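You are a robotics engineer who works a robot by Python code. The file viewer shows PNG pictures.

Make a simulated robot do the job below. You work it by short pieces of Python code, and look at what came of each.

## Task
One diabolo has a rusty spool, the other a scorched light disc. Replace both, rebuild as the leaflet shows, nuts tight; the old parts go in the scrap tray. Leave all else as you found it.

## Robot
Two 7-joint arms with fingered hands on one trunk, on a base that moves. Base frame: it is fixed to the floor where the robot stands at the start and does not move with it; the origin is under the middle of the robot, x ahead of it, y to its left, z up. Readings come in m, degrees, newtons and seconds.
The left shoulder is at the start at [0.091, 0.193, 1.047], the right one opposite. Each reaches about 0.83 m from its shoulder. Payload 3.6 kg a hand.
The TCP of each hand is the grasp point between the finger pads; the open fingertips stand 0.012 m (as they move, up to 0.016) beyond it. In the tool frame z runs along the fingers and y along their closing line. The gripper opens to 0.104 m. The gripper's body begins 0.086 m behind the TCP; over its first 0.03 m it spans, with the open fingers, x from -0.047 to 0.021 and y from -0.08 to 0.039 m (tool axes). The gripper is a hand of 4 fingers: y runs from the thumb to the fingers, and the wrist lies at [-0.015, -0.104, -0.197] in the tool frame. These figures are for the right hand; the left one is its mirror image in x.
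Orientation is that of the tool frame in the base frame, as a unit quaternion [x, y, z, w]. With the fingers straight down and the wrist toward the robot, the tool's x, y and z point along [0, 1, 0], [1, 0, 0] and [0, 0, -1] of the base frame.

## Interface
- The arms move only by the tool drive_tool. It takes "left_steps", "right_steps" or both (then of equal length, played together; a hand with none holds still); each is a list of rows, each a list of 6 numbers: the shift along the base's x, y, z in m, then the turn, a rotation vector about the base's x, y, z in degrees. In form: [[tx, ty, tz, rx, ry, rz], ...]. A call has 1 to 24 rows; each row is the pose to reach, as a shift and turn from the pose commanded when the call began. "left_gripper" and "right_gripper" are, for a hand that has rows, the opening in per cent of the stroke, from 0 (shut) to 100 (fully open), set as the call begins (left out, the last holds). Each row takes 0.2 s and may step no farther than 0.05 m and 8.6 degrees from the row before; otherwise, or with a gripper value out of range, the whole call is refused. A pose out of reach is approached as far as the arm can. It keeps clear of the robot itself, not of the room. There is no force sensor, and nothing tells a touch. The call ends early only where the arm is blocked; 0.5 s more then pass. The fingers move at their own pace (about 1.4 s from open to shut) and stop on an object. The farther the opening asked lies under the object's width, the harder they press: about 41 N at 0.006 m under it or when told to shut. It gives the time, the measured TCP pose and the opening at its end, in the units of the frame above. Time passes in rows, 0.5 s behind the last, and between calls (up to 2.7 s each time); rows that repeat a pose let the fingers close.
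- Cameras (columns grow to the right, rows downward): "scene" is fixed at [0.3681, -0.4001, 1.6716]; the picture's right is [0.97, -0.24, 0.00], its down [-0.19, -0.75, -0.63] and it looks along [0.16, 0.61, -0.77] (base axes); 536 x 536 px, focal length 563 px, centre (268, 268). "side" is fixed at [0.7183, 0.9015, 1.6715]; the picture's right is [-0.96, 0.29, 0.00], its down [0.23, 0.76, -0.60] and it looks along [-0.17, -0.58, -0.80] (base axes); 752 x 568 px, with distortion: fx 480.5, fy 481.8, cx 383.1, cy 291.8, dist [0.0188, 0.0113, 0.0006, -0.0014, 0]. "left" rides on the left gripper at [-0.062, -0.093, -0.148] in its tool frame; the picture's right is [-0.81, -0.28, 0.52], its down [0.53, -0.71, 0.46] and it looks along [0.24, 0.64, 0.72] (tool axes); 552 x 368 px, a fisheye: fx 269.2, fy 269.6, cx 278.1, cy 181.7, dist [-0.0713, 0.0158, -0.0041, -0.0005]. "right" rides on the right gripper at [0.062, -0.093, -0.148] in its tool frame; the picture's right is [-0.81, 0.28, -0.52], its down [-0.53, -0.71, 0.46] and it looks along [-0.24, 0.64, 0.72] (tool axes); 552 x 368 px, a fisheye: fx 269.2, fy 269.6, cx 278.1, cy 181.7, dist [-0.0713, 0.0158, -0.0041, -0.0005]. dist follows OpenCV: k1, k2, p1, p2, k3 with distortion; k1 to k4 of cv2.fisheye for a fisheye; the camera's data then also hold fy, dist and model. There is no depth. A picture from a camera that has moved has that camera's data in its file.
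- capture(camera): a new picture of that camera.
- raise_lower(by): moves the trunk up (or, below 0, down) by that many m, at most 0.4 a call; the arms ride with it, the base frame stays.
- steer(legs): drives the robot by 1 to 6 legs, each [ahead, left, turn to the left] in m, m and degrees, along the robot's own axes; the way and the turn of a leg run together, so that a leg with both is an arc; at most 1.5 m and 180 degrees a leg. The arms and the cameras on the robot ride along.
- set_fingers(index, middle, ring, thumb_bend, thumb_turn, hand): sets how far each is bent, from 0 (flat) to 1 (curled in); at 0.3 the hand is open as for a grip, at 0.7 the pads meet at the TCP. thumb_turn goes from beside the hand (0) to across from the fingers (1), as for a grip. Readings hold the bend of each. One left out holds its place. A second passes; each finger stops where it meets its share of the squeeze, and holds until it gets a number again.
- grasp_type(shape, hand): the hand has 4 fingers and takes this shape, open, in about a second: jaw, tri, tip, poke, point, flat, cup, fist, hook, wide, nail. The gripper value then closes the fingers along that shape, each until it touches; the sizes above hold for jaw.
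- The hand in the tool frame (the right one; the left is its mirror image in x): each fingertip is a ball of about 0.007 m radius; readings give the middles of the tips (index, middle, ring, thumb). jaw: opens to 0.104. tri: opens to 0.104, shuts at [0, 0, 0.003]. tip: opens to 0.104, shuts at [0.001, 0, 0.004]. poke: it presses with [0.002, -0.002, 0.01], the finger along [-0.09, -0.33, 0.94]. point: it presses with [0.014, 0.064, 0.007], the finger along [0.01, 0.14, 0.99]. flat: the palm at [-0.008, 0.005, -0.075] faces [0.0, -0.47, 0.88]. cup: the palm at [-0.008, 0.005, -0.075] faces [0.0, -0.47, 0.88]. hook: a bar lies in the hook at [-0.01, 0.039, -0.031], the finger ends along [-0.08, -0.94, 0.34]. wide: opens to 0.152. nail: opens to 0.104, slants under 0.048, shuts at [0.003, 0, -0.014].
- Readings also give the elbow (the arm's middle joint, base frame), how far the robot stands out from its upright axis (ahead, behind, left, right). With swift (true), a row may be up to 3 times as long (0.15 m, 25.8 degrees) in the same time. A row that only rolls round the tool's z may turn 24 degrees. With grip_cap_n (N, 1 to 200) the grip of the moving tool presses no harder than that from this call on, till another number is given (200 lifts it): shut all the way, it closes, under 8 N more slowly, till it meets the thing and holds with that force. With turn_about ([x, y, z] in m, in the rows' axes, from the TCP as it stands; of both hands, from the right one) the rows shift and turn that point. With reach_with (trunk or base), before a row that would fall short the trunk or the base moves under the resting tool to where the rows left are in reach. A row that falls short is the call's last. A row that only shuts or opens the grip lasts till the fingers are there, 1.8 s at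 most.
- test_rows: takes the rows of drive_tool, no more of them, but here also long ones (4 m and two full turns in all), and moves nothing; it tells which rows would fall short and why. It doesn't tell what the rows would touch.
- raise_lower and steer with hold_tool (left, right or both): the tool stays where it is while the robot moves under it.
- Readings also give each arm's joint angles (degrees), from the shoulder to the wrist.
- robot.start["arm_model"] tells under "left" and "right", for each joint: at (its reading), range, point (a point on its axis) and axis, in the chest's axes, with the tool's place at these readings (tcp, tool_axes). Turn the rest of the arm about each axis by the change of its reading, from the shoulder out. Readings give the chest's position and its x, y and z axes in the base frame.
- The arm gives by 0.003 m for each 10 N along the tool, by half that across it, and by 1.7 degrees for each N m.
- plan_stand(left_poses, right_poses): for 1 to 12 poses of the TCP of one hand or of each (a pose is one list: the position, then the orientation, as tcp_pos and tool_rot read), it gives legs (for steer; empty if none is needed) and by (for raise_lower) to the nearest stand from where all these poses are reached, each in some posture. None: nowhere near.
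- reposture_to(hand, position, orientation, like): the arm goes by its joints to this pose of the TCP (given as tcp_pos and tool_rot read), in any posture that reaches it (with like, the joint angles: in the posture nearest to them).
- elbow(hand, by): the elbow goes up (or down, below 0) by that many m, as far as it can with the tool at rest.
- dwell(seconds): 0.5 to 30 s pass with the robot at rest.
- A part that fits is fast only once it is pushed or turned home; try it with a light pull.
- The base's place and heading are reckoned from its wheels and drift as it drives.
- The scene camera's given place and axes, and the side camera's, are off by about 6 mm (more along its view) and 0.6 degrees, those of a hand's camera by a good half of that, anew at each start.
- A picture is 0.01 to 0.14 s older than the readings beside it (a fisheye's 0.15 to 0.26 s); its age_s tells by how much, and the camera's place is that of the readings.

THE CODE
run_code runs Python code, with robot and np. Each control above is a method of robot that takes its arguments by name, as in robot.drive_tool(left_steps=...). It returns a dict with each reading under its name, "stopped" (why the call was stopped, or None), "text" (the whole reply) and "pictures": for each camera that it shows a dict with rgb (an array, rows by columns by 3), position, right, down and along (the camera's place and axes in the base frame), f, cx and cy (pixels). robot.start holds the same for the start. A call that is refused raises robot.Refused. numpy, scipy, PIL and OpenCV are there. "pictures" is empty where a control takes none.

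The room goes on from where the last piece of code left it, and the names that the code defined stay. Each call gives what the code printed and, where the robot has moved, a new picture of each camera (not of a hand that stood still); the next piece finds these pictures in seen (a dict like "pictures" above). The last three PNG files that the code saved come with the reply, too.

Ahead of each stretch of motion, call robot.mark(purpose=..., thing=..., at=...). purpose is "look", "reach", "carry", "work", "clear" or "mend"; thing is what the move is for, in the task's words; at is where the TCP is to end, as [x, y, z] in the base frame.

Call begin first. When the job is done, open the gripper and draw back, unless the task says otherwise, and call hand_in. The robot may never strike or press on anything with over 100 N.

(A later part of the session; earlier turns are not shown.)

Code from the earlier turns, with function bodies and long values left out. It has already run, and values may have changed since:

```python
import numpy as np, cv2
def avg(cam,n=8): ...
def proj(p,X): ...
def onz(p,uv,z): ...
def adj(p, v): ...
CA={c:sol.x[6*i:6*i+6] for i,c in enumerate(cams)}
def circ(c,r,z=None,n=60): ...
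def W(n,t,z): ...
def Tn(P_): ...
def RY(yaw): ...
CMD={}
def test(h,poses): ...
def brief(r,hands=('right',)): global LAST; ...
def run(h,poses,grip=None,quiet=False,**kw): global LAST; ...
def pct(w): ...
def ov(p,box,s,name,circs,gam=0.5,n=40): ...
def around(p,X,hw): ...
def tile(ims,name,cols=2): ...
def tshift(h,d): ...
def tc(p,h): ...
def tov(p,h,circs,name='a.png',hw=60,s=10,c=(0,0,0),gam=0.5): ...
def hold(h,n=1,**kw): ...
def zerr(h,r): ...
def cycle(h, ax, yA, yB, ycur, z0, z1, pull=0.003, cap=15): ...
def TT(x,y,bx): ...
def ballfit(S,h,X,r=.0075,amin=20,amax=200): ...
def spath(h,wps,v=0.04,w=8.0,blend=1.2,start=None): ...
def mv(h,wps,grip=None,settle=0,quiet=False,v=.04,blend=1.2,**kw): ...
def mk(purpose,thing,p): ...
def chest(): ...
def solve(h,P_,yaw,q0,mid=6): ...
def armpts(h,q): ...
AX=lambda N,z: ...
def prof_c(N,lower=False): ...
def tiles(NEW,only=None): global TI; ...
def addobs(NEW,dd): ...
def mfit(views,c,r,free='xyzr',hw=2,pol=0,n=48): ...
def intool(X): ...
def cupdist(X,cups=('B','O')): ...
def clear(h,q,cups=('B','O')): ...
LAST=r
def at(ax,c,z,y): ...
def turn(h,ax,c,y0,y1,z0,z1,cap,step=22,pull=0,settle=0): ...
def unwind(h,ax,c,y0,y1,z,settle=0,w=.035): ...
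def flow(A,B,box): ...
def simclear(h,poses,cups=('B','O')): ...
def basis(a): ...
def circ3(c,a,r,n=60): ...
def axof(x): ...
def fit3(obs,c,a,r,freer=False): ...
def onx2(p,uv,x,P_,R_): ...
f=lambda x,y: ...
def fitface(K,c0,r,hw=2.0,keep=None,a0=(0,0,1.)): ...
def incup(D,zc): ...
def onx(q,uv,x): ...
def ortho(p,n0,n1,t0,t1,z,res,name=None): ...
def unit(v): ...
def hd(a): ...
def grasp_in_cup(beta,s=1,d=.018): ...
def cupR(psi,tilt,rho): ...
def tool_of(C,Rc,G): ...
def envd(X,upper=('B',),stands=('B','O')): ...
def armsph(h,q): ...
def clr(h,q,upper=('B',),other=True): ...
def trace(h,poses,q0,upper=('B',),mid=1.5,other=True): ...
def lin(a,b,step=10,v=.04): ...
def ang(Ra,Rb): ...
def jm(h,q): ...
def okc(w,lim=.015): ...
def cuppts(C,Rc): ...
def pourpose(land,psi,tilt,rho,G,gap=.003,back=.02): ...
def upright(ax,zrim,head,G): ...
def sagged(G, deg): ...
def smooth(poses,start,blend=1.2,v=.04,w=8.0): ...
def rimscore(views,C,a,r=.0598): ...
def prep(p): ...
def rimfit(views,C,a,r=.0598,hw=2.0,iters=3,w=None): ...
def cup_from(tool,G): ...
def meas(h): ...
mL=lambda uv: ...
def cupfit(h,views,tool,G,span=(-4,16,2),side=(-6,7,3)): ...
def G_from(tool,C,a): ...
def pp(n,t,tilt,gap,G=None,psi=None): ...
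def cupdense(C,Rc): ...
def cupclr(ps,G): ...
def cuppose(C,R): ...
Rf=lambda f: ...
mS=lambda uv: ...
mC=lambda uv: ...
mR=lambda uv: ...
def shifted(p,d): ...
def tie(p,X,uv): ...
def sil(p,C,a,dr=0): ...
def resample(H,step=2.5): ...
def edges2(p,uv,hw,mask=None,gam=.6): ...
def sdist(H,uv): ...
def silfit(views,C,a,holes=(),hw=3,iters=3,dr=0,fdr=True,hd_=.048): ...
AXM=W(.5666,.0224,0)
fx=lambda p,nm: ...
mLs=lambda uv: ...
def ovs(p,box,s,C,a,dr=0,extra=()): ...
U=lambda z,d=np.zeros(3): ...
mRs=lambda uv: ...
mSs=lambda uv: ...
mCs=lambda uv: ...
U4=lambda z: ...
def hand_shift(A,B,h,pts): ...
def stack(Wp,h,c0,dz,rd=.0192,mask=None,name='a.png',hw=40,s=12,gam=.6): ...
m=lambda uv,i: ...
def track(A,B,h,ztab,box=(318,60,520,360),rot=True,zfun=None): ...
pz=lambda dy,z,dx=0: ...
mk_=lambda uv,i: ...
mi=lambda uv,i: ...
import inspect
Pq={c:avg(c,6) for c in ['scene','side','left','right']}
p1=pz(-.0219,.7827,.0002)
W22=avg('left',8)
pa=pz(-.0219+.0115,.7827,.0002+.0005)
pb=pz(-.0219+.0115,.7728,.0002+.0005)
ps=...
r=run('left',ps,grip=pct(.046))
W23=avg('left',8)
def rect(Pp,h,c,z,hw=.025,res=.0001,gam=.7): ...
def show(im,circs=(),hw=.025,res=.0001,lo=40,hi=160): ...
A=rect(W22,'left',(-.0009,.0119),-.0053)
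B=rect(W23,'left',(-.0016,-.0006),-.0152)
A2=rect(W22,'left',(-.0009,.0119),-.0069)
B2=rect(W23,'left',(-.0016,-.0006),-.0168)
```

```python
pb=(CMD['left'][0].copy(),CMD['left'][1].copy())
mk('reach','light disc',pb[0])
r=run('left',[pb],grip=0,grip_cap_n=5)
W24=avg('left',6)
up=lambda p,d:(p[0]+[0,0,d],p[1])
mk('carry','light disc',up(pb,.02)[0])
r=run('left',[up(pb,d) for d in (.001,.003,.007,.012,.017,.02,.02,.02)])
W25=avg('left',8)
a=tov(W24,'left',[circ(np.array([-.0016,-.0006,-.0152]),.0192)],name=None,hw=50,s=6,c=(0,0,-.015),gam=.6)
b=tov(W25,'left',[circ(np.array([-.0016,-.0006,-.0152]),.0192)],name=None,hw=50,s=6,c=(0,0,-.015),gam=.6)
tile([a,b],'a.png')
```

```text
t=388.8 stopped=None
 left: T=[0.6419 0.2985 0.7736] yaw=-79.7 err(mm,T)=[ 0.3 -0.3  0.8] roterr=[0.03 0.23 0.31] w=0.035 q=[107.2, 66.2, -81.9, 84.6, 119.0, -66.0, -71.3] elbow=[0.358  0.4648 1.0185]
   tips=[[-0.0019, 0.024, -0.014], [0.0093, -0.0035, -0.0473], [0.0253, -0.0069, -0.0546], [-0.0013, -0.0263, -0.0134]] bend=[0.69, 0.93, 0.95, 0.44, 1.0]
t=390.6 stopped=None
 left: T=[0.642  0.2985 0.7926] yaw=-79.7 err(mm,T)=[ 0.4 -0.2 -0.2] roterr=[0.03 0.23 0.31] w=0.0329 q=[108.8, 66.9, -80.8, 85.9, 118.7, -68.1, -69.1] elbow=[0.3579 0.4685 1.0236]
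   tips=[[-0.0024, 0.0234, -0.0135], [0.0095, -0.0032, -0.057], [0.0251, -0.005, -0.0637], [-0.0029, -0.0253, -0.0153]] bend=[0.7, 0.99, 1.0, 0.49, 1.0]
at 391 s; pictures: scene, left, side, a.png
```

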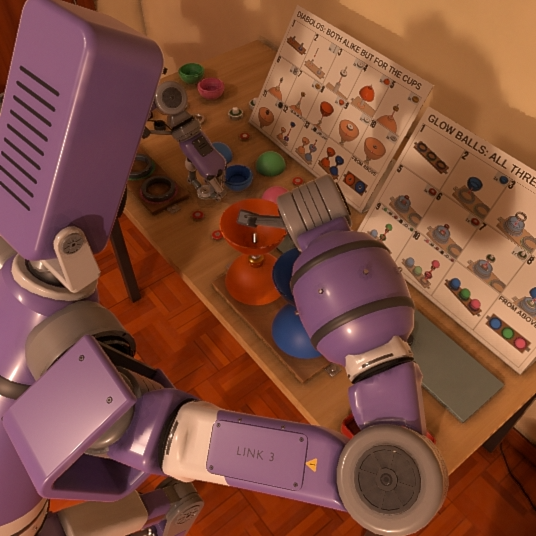

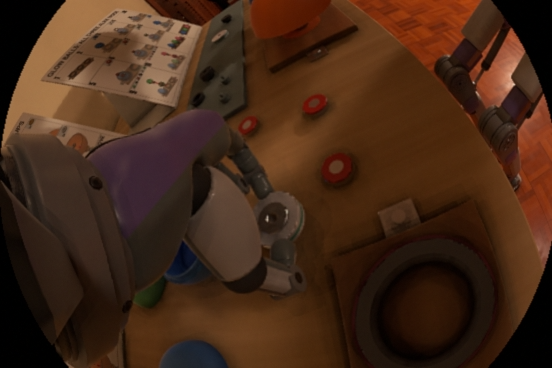

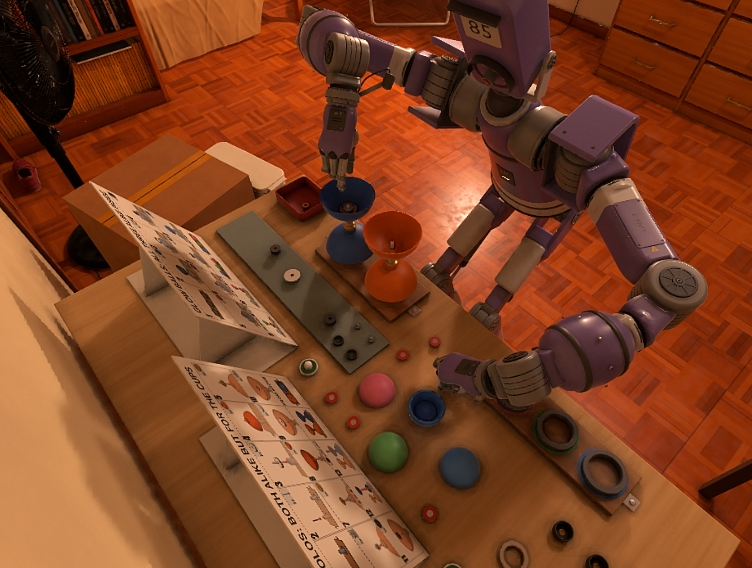

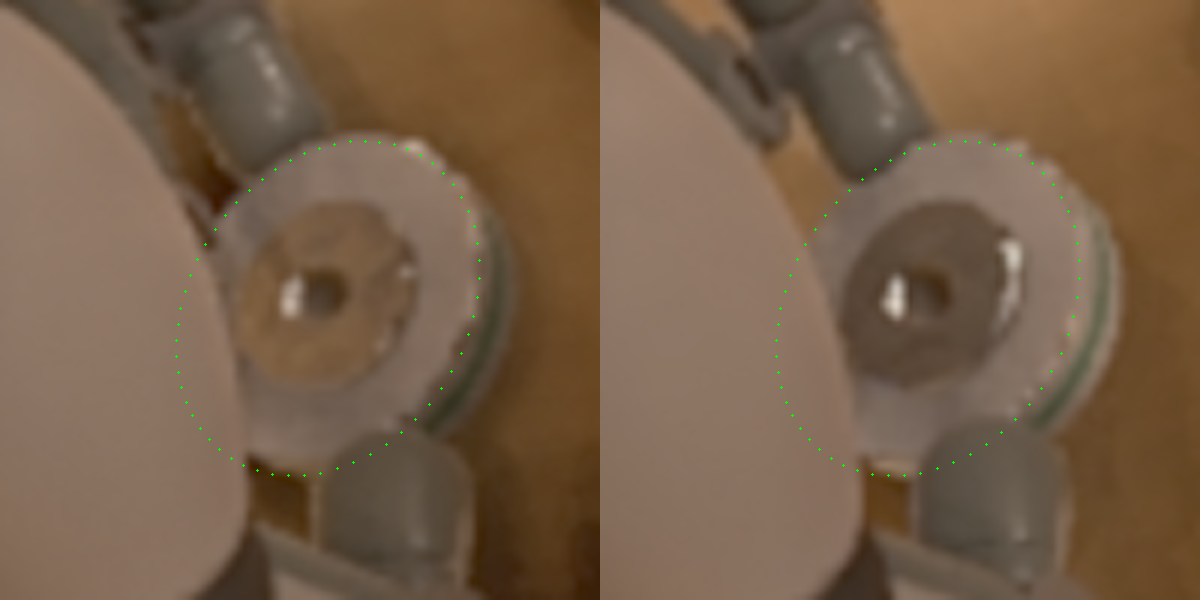

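```python
cs=Pq['side']
for nm,uv,z in [('core',(309,367),.79),('pink',(377,390),.80),('ring1',(351,355),.793),('ring2',(337,341),.793),('cell',(331,398),.785),('leafL',(297,345),.779),('leafL2',(428,558),.779)]:
    print(nm,Tn(onz(cs,np.array(uv,float),z)))
YR=-50
wps=[(W(.642,.2985,.822),-80,.02),(W(.747,.099,.835),YR,.028)]
ps=spath('left',wps,blend=2.0)
print(len(ps),trace('left',ps+[(W(.747,.099,.787),RY(YR))],LAST['left_joint angles'])[:4])
print(test('left',ps))
```

```text
core [0.8302 0.066  0.79  ]
pink [0.7622 0.2007 0.8   ]
ring1 [0.749  0.1028 0.793 ]
ring2 [0.7499 0.0568 0.793 ]
cell [0.837  0.1478 0.785 ]
leafL [0.8159 0.0005 0.779 ]
leafL2 [0.8871 0.4719 0.779 ]
12 (array([109.6084,  39.2256, -80.1719,  84.1625,  82.6214, -52.0878,  -7.1384]), np.float64(0.0), 45, {'table': 0.002, 'B': 0.177, 'O': 0.093, 'leaf': 0.084, 'tray': 0.39, 'balls': 0.005, 'arm': 0.21})
every row is in reach
left fingertips at the last pose, as now bent (base frame): [[0.658, 0.389, 0.849], [0.639, 0.41, 0.892], [0.644, 0.426, 0.899], [0.615, 0.41, 0.85]]
at 391 s; pictures: scene, side
```

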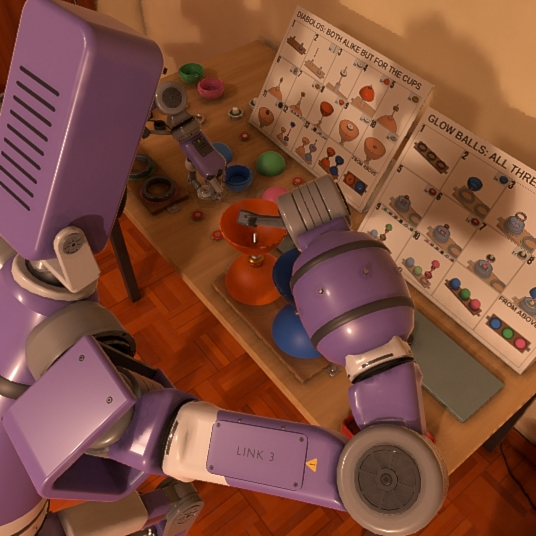

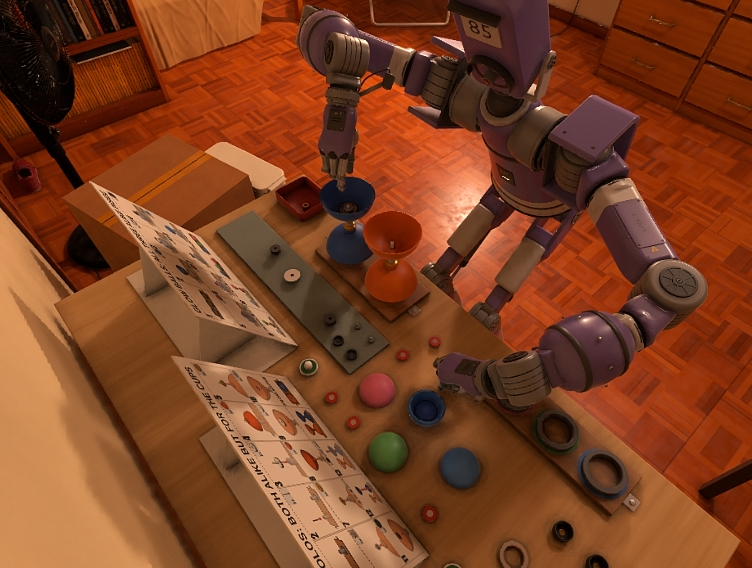

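```python
wps=[(W(.642,.2985,.826),-80,.02),(W(.748,.100,.835),YR,.028)]
ps=spath('left',wps,blend=2.0); ps+=[ps[-1]]*2
mk('carry','light disc',W(.748,.100,.787))
r=run('left',ps)
W26=avg('left',8)
q=tc(W26,'left')
b=tov(W26,'left',[circ(np.array([-.002,-.0005,-.0155]),.0192),circ(np.array([0,0,.835-.793]),.012)],name='a.png',hw=70,s=8,c=(0,0,.01),gam=.5)
```

```text
t=393.5 stopped=None
 left: T=[0.7452 0.0985 0.8344] yaw=-50.2 err(mm,T)=[-2.8 -1.5 -0.6] roterr=[-0.13  0.1  -0.18] w=0.0326 q=[122.1, 40.7, -89.8, 86.2, 91.4, -51.3, -5.5] elbow=[0.4661 0.3742 1.0454]
   tips=[[-0.0024, 0.0234, -0.0135], [0.0095, -0.0032, -0.057], [0.0251, -0.005, -0.0637], [-0.0029, -0.0253, -0.0153]] bend=[0.7, 0.99, 1.0, 0.49, 1.0]
at 394 s; pictures: scene, left, side, a.png
```

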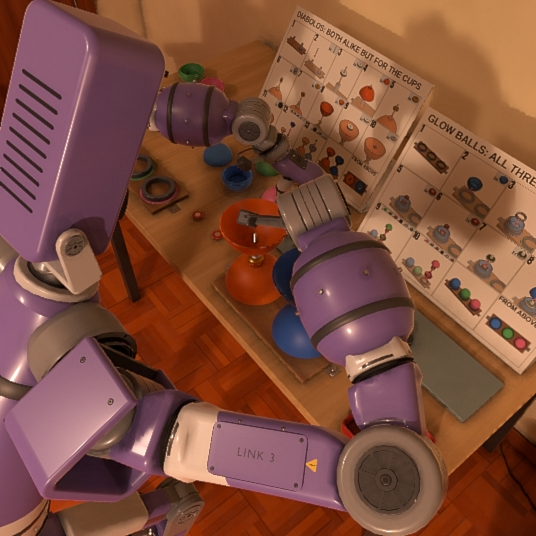

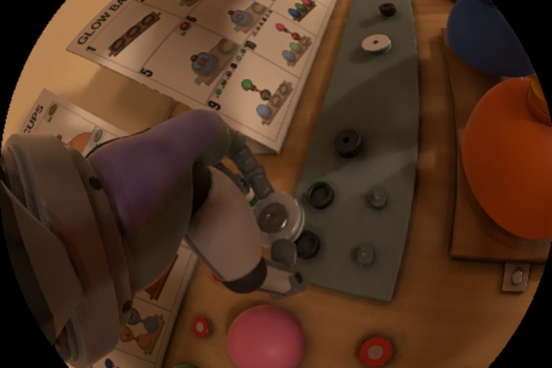

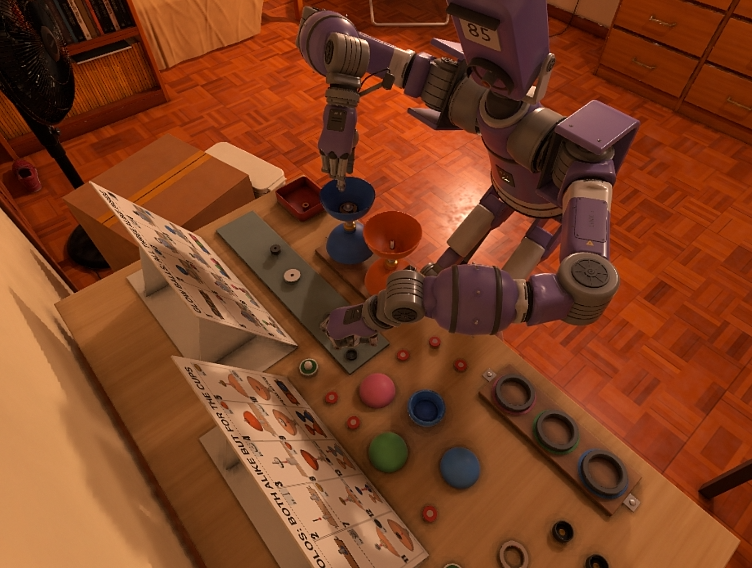

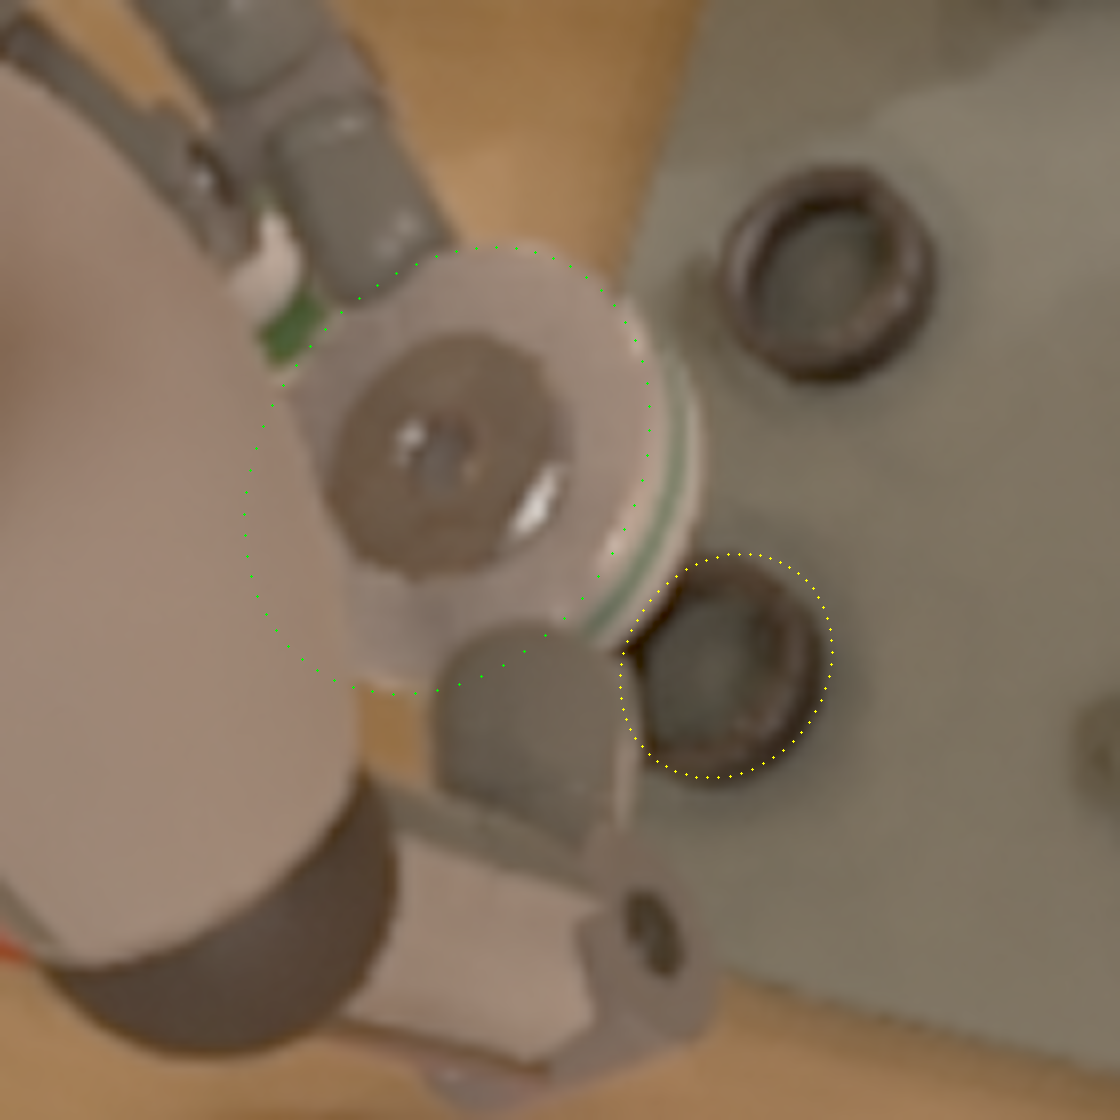

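```python
A=rect(W26,'left',(0,0),.0415); B=rect(W26,'left',(0,0),-.0155)
R_=CMD['left'][1]; d2=R_.T@W(0,-.045,0); print(d2)
C_=rect(W26,'left',d2[:2],.0415); D_=rect(W26,'left',d2[:2],.0475)
tile([show(A,[.011,.007],lo=0,hi=70),show(B,[.0192,.0112],lo=20,hi=130),show(C_,[.011,.007],lo=0,hi=70),show(D_,[.011,.007],lo=0,hi=70)],'a.png')
```

```text
[-0.0289  0.0345  0.    ]
at 394 s; pictures: a.png
```

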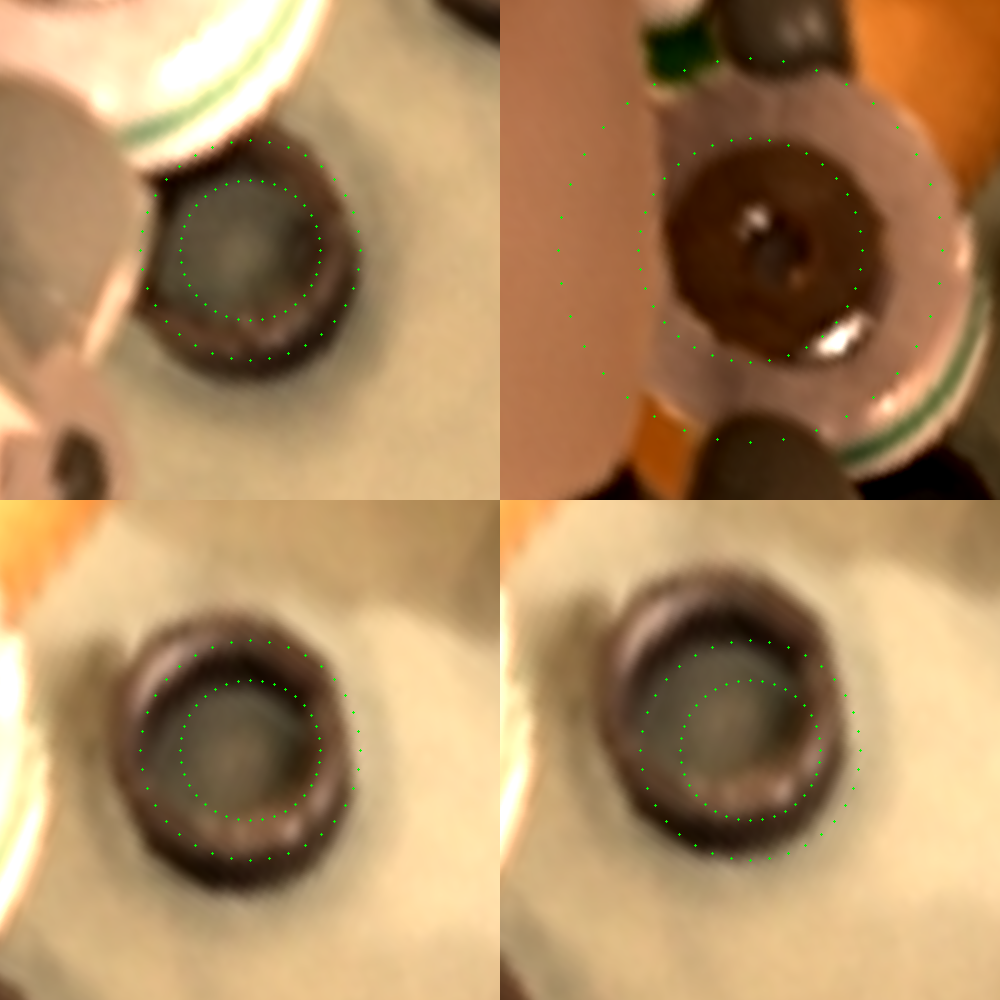

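```python
P8=tshift('left',(.0036,.0015,0)); P8[2]=0
R8=RY(YR); pr=lambda z,dx=0,dy=0:(P8+[0,0,z]+R8@np.array([dx,dy,0]),R8)
r=run('left',[pr(z) for z in (.828,.815,.803,.795,.7905,.7885,.7875,.7875,.7875)])
print(zerr('left',r))
W27=avg('left',8)
print(track(W26,W27,'left',0.048,box=(300,0,420,300)))
a=tov(W26,'left',[circ(np.array([-.002,-.0005,-.0155]),.0192)],name=None,hw=50,s=6,c=(0,0,-.01),gam=.5)
b=tov(W27,'left',[circ(np.array([-.002,-.0005,-.0155]),.0192),circ(np.array([-.0024,-.0005,-.003]),.0118)],name=None,hw=50,s=6,c=(0,0,-.01),gam=.5)
tile([a,b],'a.png')
```

```text
t=395.6 stopped=None
 left: T=[0.7511 0.1002 0.7898] yaw=-50.2 err(mm,T)=[-0.6 -0.9  2.3] roterr=[-0.23 -0.03 -0.18] w=0.0318 q=[117.4, 39.4, -91.5, 82.8, 90.1, -46.3, -8.2] elbow=[0.4702 0.37   1.0224]
   tips=[[-0.0024, 0.0232, -0.0128], [0.0095, -0.0032, -0.057], [0.0251, -0.005, -0.0637], [-0.0035, -0.0254, -0.0152]] bend=[0.69, 0.99, 1.0, 0.5, 1.0]
(np.float64(2.3), np.float64(1.6))
(array([ 0.63, -0.3 ,  3.69]), array([0.  , 0.01, 0.02]), 37, 16.26)
at 396 s; pictures: scene, left, side, a.png
```

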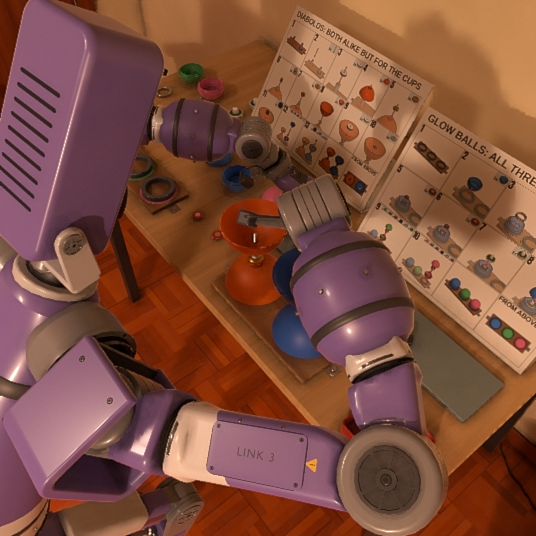

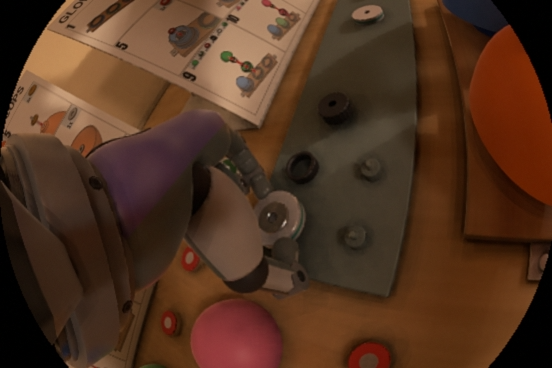

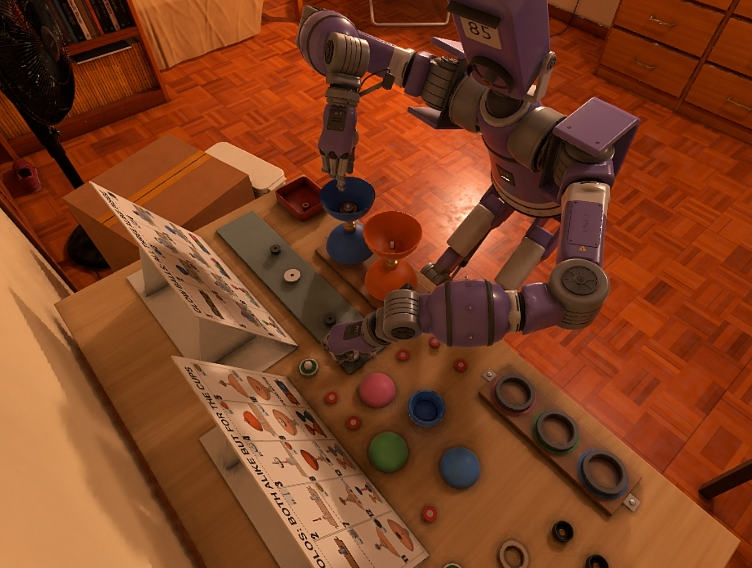

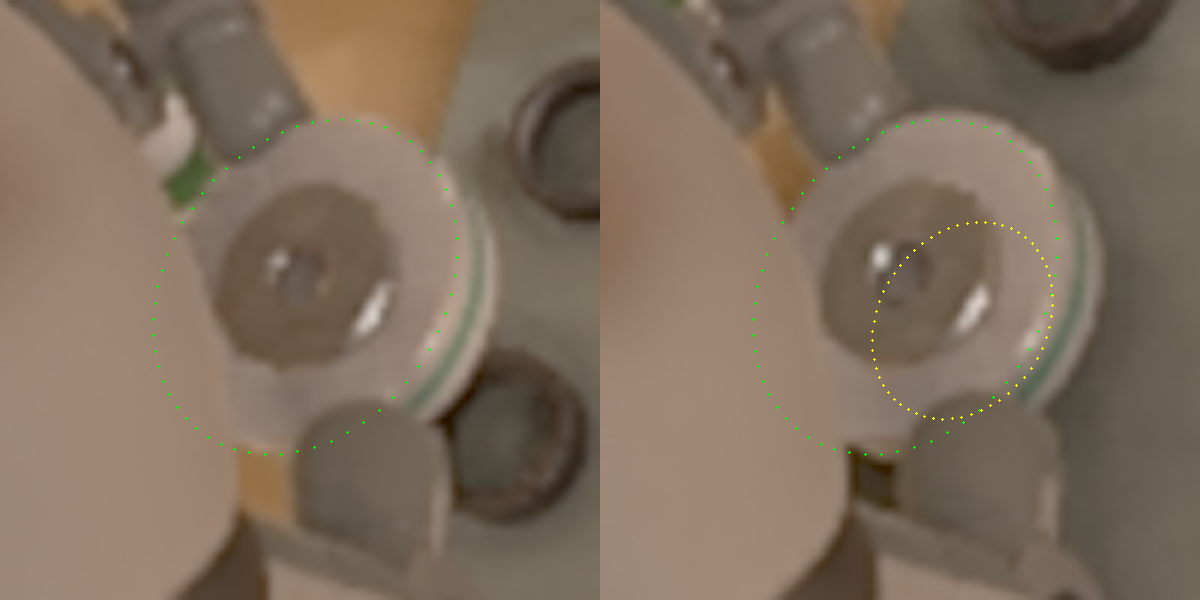

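```python
c2=np.array([-.0279-.0028,.0347-.0003])
ims=[show(rect(W27,'left',c2,z),[.0118,.0095],lo=0,hi=70) for z in (-.003,-.006)]
ims+=[show(rect(W26,'left',(.0012-.0279,.001+.0347),.0415),[.0118,.0095],lo=0,hi=70),show(rect(W27,'left',(-.0028,-.0003),-.0155),[.0192,.0112],lo=20,hi=130)]
tile(ims,'a.png')
```

```text
at 396 s; pictures: a.png
```

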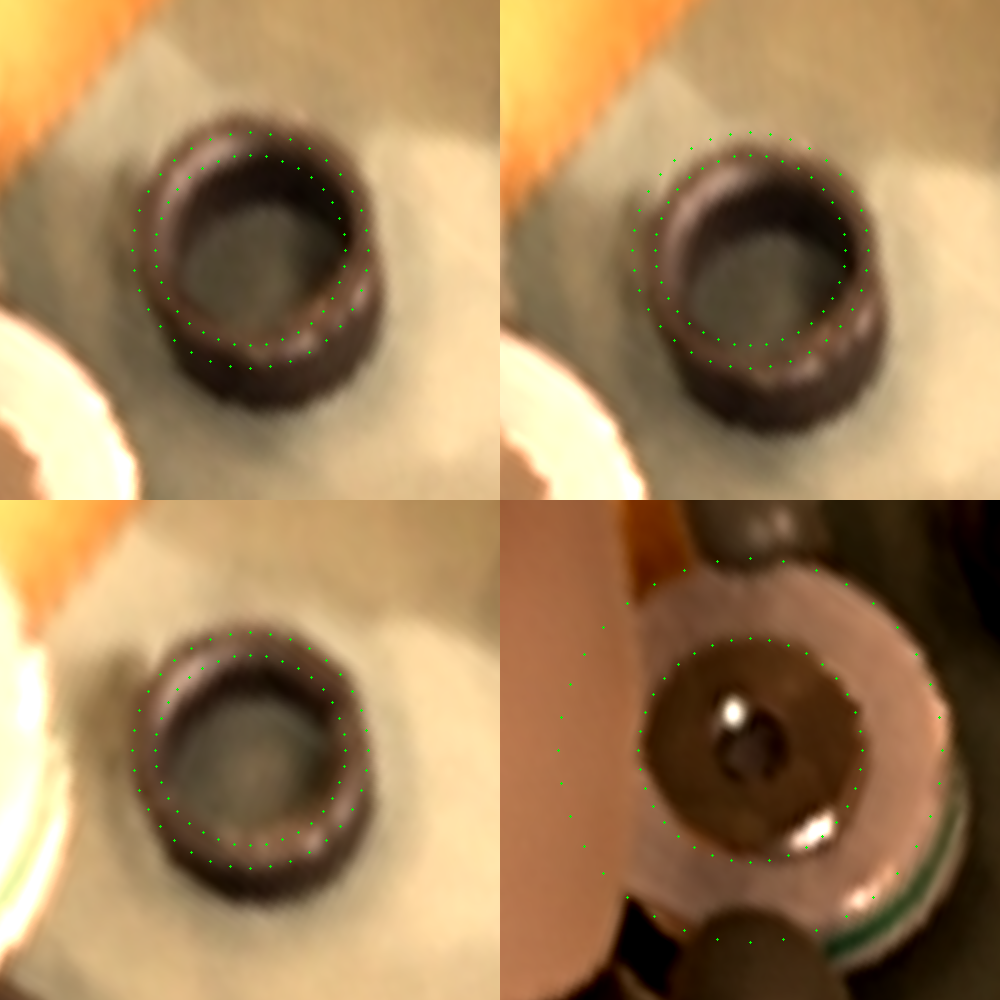

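```python
mk('clear','light disc',pr(.83)[0])
run('left',[pr(.7893)]*2,quiet=True)
run('left',[pr(.7893)]*2+[pr(.795),pr(.812),pr(.828),pr(.833)],grip=pct(.046),quiet=True)
mk('reach','light disc',pr(.803)[0])
r=robot.grasp_type(shape='tip',hand='left'); brief(r,('left',))
W28=avg('left',8)
zt=.833-.7893-.0148
xd,xw=stack(W28,'left',(-0.0028,0.0),zt,mask=lambda uv,i:True,name='a.png',hw=50,s=10)
```

```text
t=399.5 stopped=None
 left: T=[0.7513 0.1021 0.833 ] yaw=-50.0 err(mm,T)=[-0.4  1.   0. ] roterr=[ 0.    0.   -0.02] w=0.0951 q=[120.9, 40.3, -89.0, 84.3, 91.8, -51.3, -7.4] elbow=[0.4676 0.3718 1.0446]
   tips=[[0.0008, 0.0582, 0.0024], [0.0087, -0.0033, -0.0469], [0.0246, -0.0068, -0.0562], [-0.0005, -0.0581, 0.0022]] bend=[0.32, 0.93, 0.95, 0.32, 0.97]
disc [-0.0042  0.0022  0.0289  0.0192] 0.255 72 washer [-0.0049  0.0009  0.0273  0.0112] 0.17 66 offset mm [-0.69 -1.3 ]
at 405 s; pictures: scene, left, side, a.png
```

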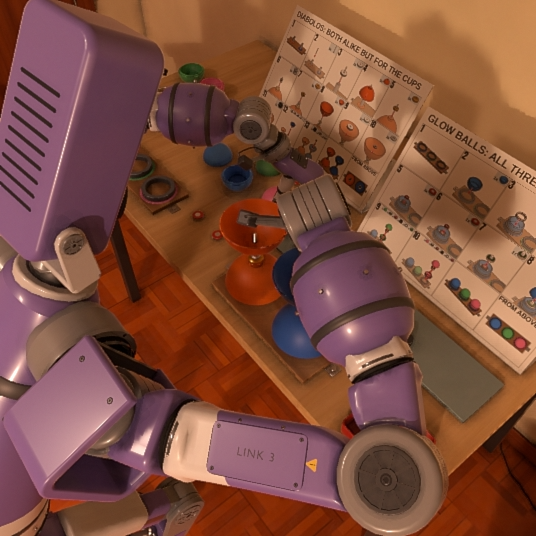

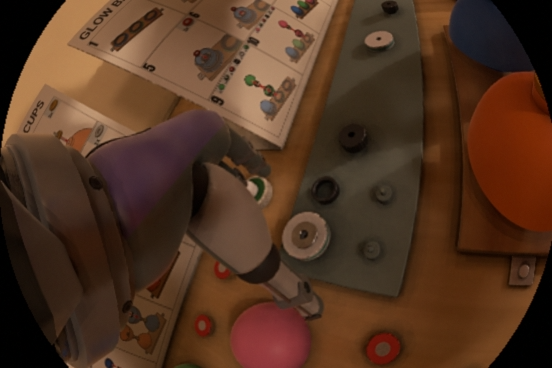

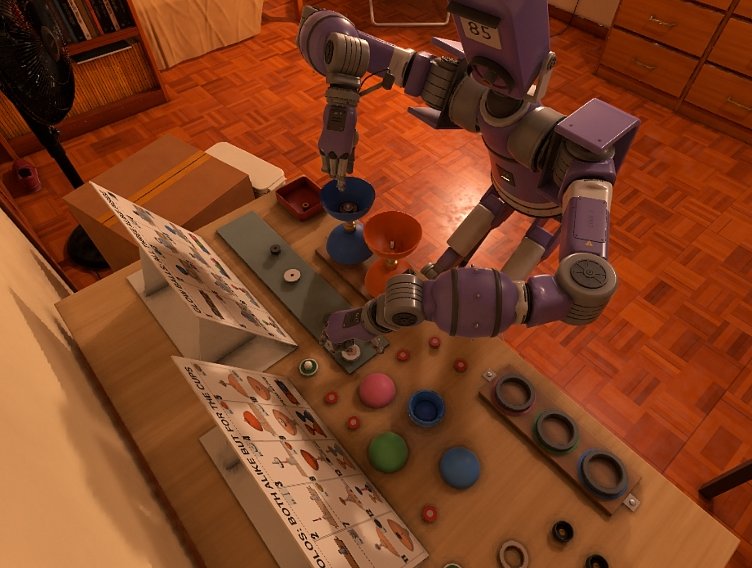

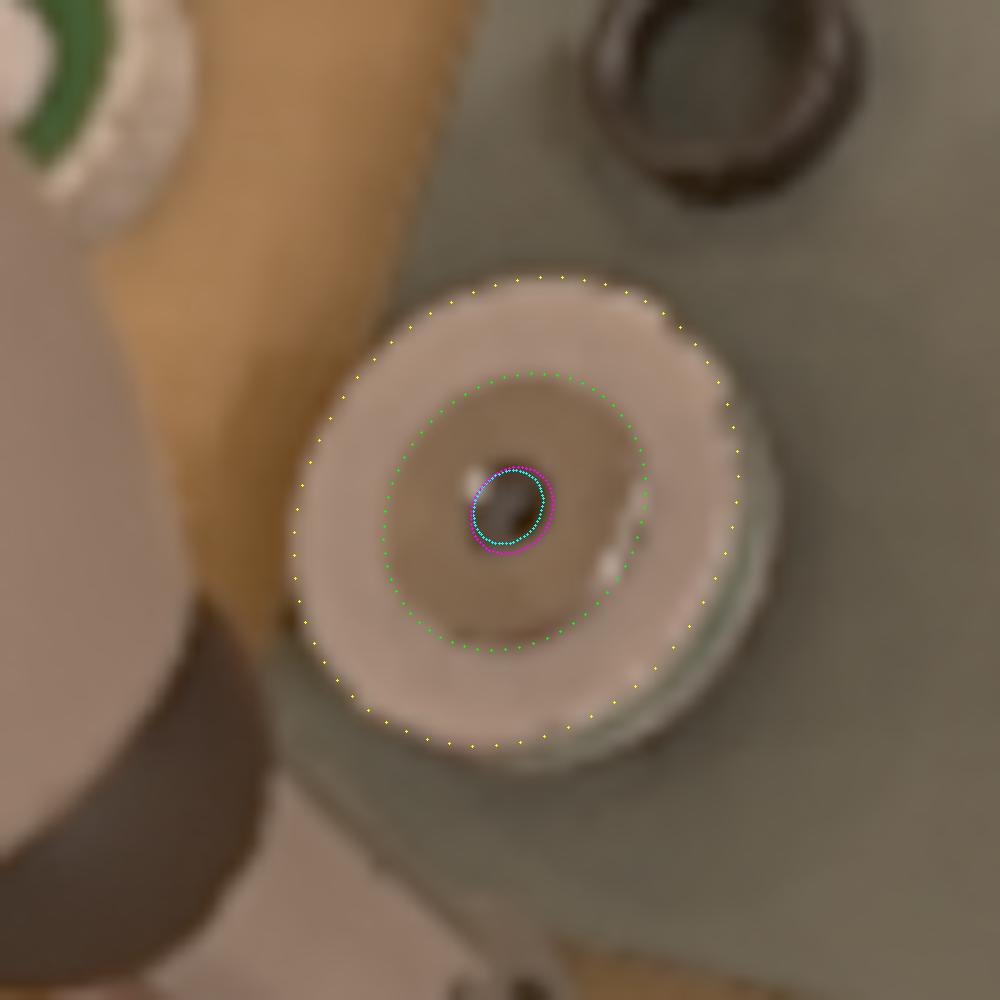

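```python
P8=P8+R8@np.array([-.0038,.0016,0])
r=run('left',[pr(z) for z in (.832,.829,.824,.817,.810,.8055,.8035,.8035,.8035)],grip=pct(.048))
print(zerr('left',r))
W29=avg('left',8)
zt=.8035-.7893-.0148
xd,xw=stack(W29,'left',(0,0.0),zt,mask=lambda uv,i:uv[0]>258,name='a.png',hw=50,s=10)
```

```text
t=408.5 stopped=None
 left: T=[0.7508 0.0981 0.8027] yaw=-50.0 err(mm,T)=[ 0.9  0.6 -0.8] roterr=[ 0.    0.   -0.02] w=0.0478 q=[118.9, 39.5, -91.3, 83.8, 90.4, -47.6, -7.1] elbow=[0.472  0.3699 1.0313]
   tips=[[0.0, 0.031, 0.0045], [0.0087, -0.0033, -0.0469], [0.0256, -0.0069, -0.0549], [0.0007, -0.0322, 0.0026]] bend=[0.51, 0.93, 0.95, 0.52, 1.0]
(np.float64(-0.8), np.float64(-1.0))
disc [-0.0004 -0.0007 -0.0006  0.0192] 0.213 43 washer [-0.0007 -0.002  -0.0022  0.0112] 0.181 65 offset mm [-0.24 -1.36]
at 409 s; pictures: scene, left, side, a.png
```

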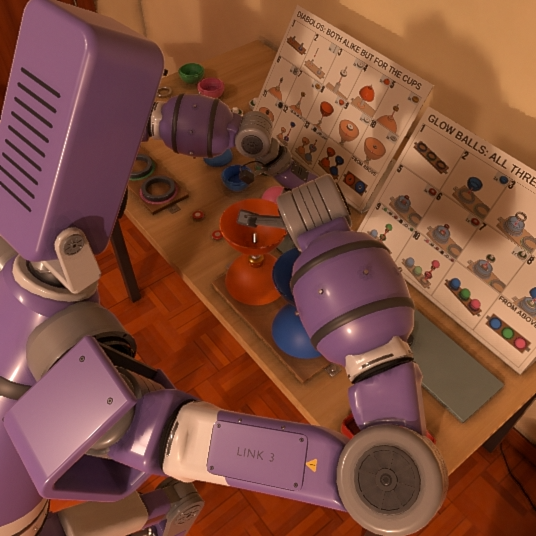

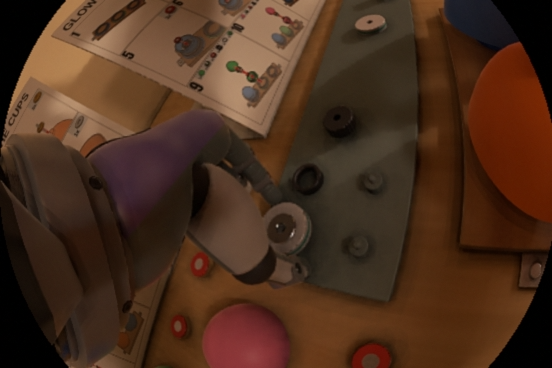

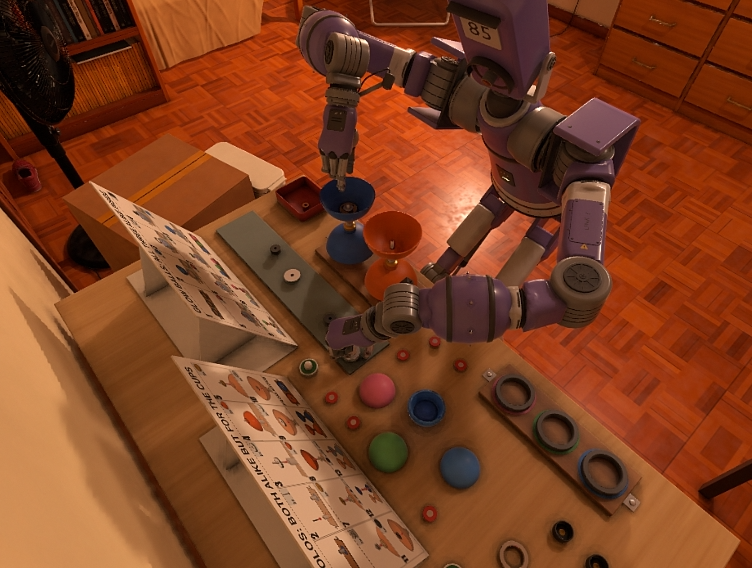

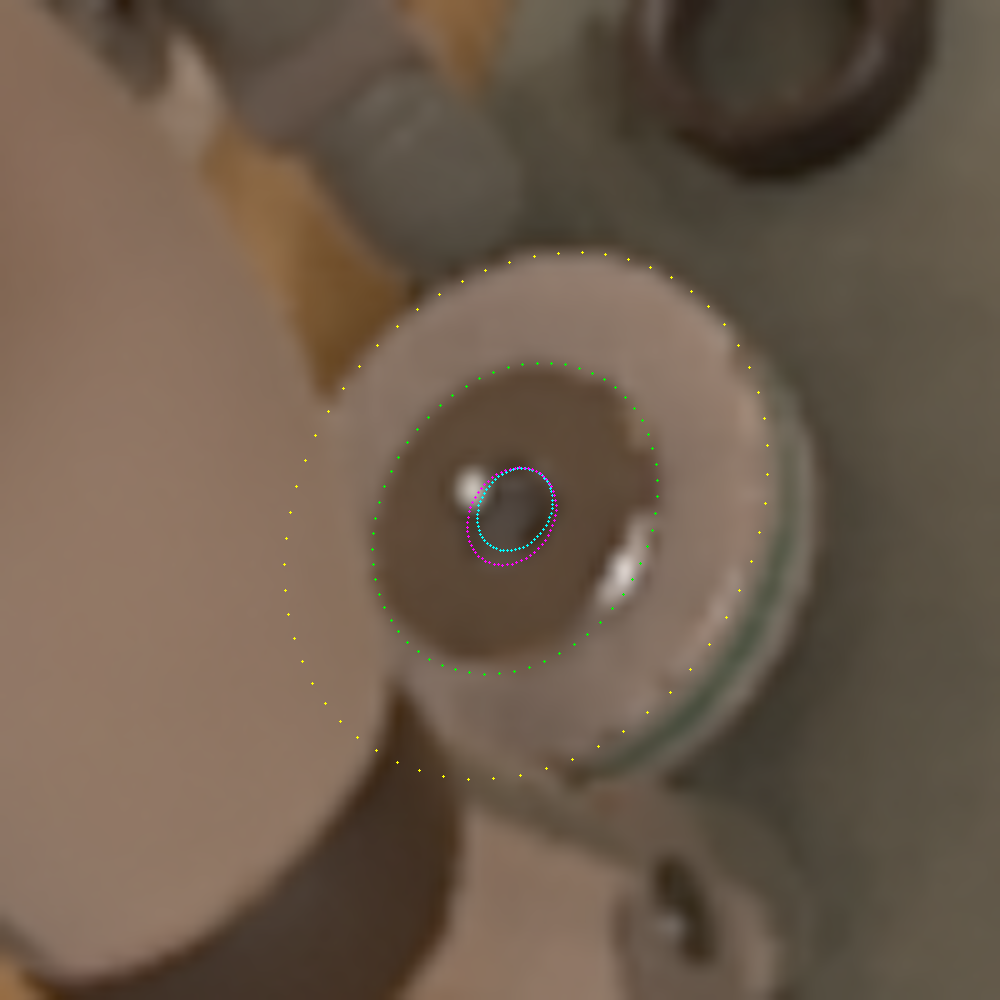

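```python
r=run('left',[pr(.8035)],grip=0,grip_cap_n=5)
mk('carry','light disc',np.r_[AXM[:2],.9425])
r=run('left',[pr(z) for z in (.8045,.807,.812,.818,.823,.825,.825,.825)])
W30=avg('left',8)
xd,xw=stack(W30,'left',(0,0.0),zt,mask=lambda uv,i:uv[0]>266 and uv[1]<245,name='a.png',hw=50,s=10)
```

```text
t=409.6 stopped=None
 left: T=[0.7508 0.0979 0.8027] yaw=-50.2 err(mm,T)=[ 1.   0.4 -0.8] roterr=[-0.13  0.1  -0.18] w=0.0343 q=[118.9, 39.5, -91.3, 83.8, 90.4, -47.6, -7.1] elbow=[0.472  0.3699 1.0313]
   tips=[[0.0004, 0.0228, 0.004], [0.0079, -0.0031, -0.0487], [0.0247, -0.0065, -0.0579], [-0.0001, -0.0265, 0.0035]] bend=[0.58, 0.94, 0.97, 0.56, 1.0]
t=411.4 stopped=None
 left: T=[0.749  0.0978 0.8239] yaw=-50.1 err(mm,T)=[-0.9  0.3 -1.1] roterr=[-0.02  0.11 -0.08] w=0.0306 q=[120.8, 40.0, -90.1, 84.8, 91.1, -50.1, -6.5] elbow=[0.4714 0.3716 1.0377]
   tips=[[0.0, 0.0222, 0.0038], [0.0081, -0.0019, -0.0567], [0.0249, -0.0055, -0.0647], [-0.0001, -0.0265, 0.0035]] bend=[0.57, 1.0, 1.0, 0.57, 1.0]
disc [-0.0009 -0.0005 -0.0006  0.0192] 0.276 37 washer [-0.0007 -0.0014 -0.0022  0.0112] 0.135 58 offset mm [ 0.19 -0.83]
at 411 s; pictures: scene, left, side, a.png
```

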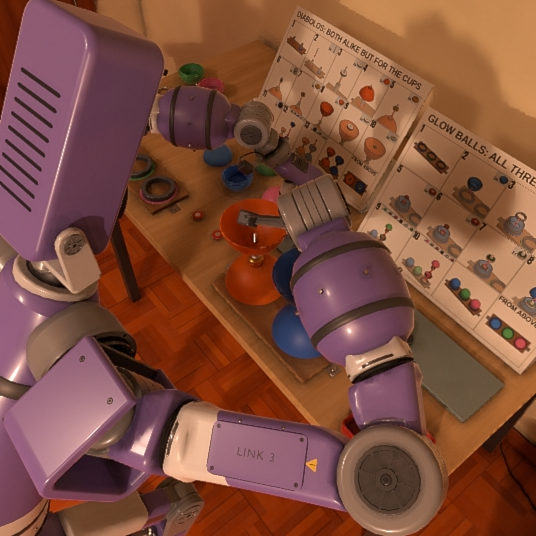

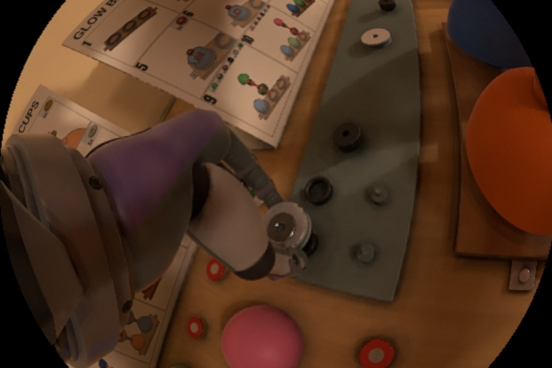

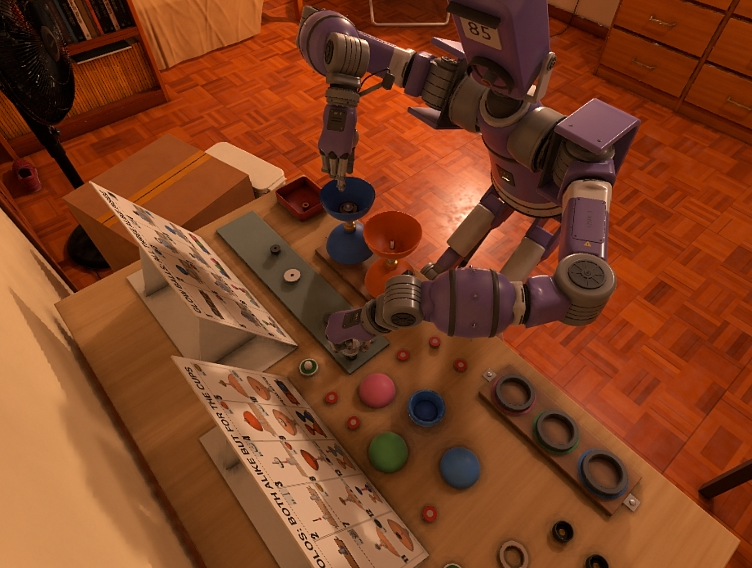

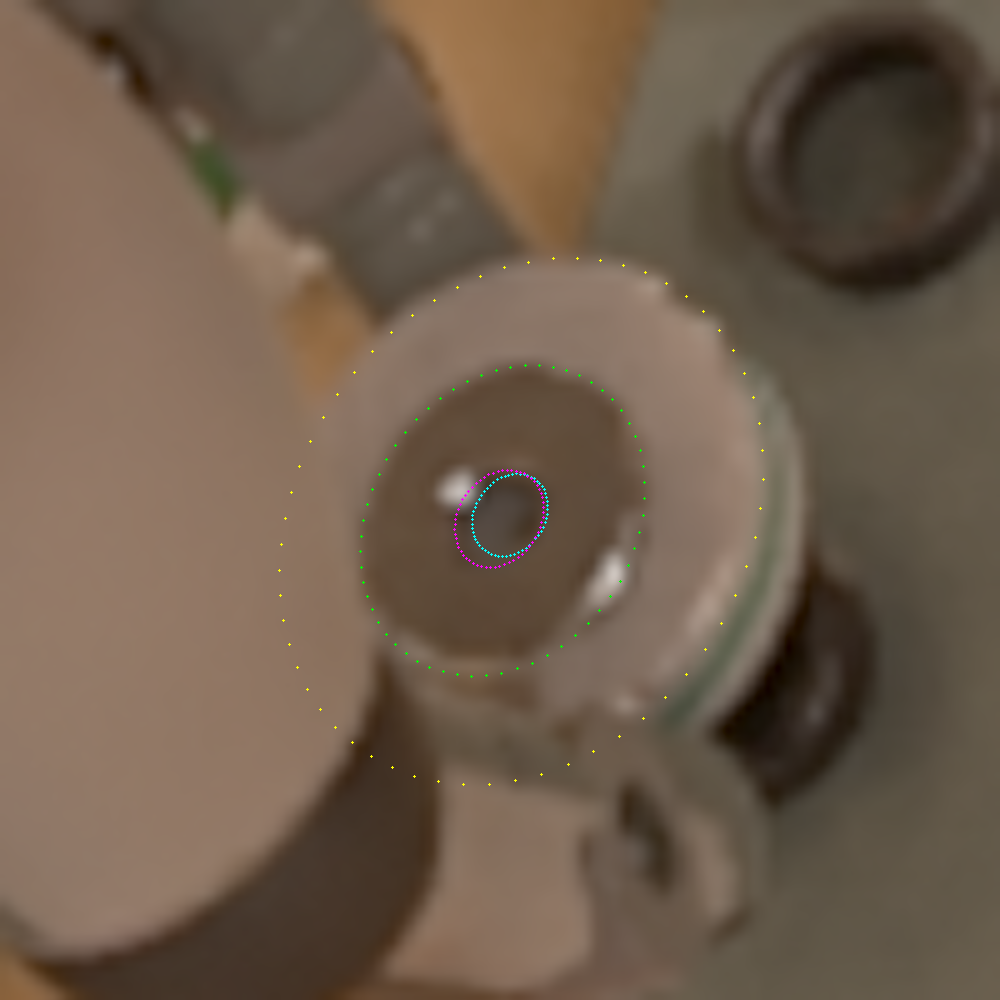

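```python
cD=np.array([-.0006,-.0007])
tgt=at(AXM,cD,.995,YR)
wps=[(W(.735,.093,.93),YR,.03),(W(.67,.066,1.01),YR,.03),(at(AXM,cD,1.008,YR)[0],YR,.028),(tgt[0],YR,.015)]
ps=spath('left',wps,blend=2.2); ps+=[ps[-1]]*2
tr=trace('left',ps[:-5],LAST['left_joint angles']); print(len(ps),tr[:4])
tr=trace('left',ps+[at(AXM,cD,.9425,YR)],LAST['left_joint angles']); print(tr[:4])
print([np.round(Tn(p[0]),3).tolist() for p in ps])
```

```text
17 (array([134.7231,  42.4813, -72.2765, 117.5195,  90.6007, -75.1856,  28.9277]), np.float64(0.0), 26, {'table': 0.046, 'B': 0.08, 'O': 0.07, 'leaf': 0.095, 'tray': 0.356, 'balls': 0.057, 'arm': 0.089})
(array([125.8942,  43.5615, -73.863 , 126.8862,  79.6264, -72.4301,  35.889 ]), np.float64(0.0), 17, {'table': 0.046, 'B': 0.051, 'O': 0.006, 'leaf': 0.095, 'tray': 0.314, 'balls': 0.057, 'arm': 0.079})
[[0.749, 0.097, 0.831], [0.746, 0.096, 0.849], [0.743, 0.095, 0.876], [0.738, 0.094, 0.904], [0.73, 0.091, 0.93], [0.716, 0.085, 0.953], [0.699, 0.078, 0.974], [0.681, 0.071, 0.994], [0.661, 0.062, 1.006], [0.638, 0.052, 1.009], [0.614, 0.042, 1.009], [0.59, 0.032, 1.008], [0.574, 0.025, 1.004], [0.568, 0.022, 0.998], [0.568, 0.022, 0.995], [0.568, 0.022, 0.995], [0.568, 0.022, 0.995]]
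at 411 s; pictures: none, as the robot has not moved
```

```python
r=run('left',ps)
W31=avg('left',8); R31=avg('right',8)
q=tc(W31,'left'); za=.995-.9465
a=tov(W31,'left',[circ(np.r_[cD,-.0006],.0192),circ(np.r_[cD,za],.003,n=16),circ(np.r_[cD,.995-.926],.0255),circ(np.r_[cD,.995-.974],.06,n=120)],name='a.png',hw=100,s=6,c=(0,0,.025),gam=.5)
qr=adj(R31,CA['right'])
Xd=CMD['left'][0]+CMD['left'][1]@np.r_[cD,-.0006]
ov(qr,around(qr,np.r_[AXM[:2],.965],60),9,'b.png',[circ(Xd,.0192),circ(np.r_[AXM[:2],.9465],.003,n=16),circ(np.r_[AXM[:2],.974],.06,n=120)],gam=.6);
```

```text
t=414.9 stopped=None
 left: T=[0.5676 0.0229 0.9941] yaw=-50.1 err(mm,T)=[ 0.1  0.6 -0.9] roterr=[-0.02  0.11 -0.08] w=0.0311 q=[144.7, 44.0, -85.0, 122.7, 92.4, -66.1, 34.0] elbow=[0.4399 0.3859 1.1414]
   tips=[[0.0, 0.0222, 0.0038], [0.0081, -0.0019, -0.0567], [0.0249, -0.0055, -0.0647], [-0.0005, -0.0247, 0.0031]] bend=[0.57, 1.0, 1.0, 0.57, 1.0]
at 415 s; pictures: scene, left, side, a.png, b.png
```

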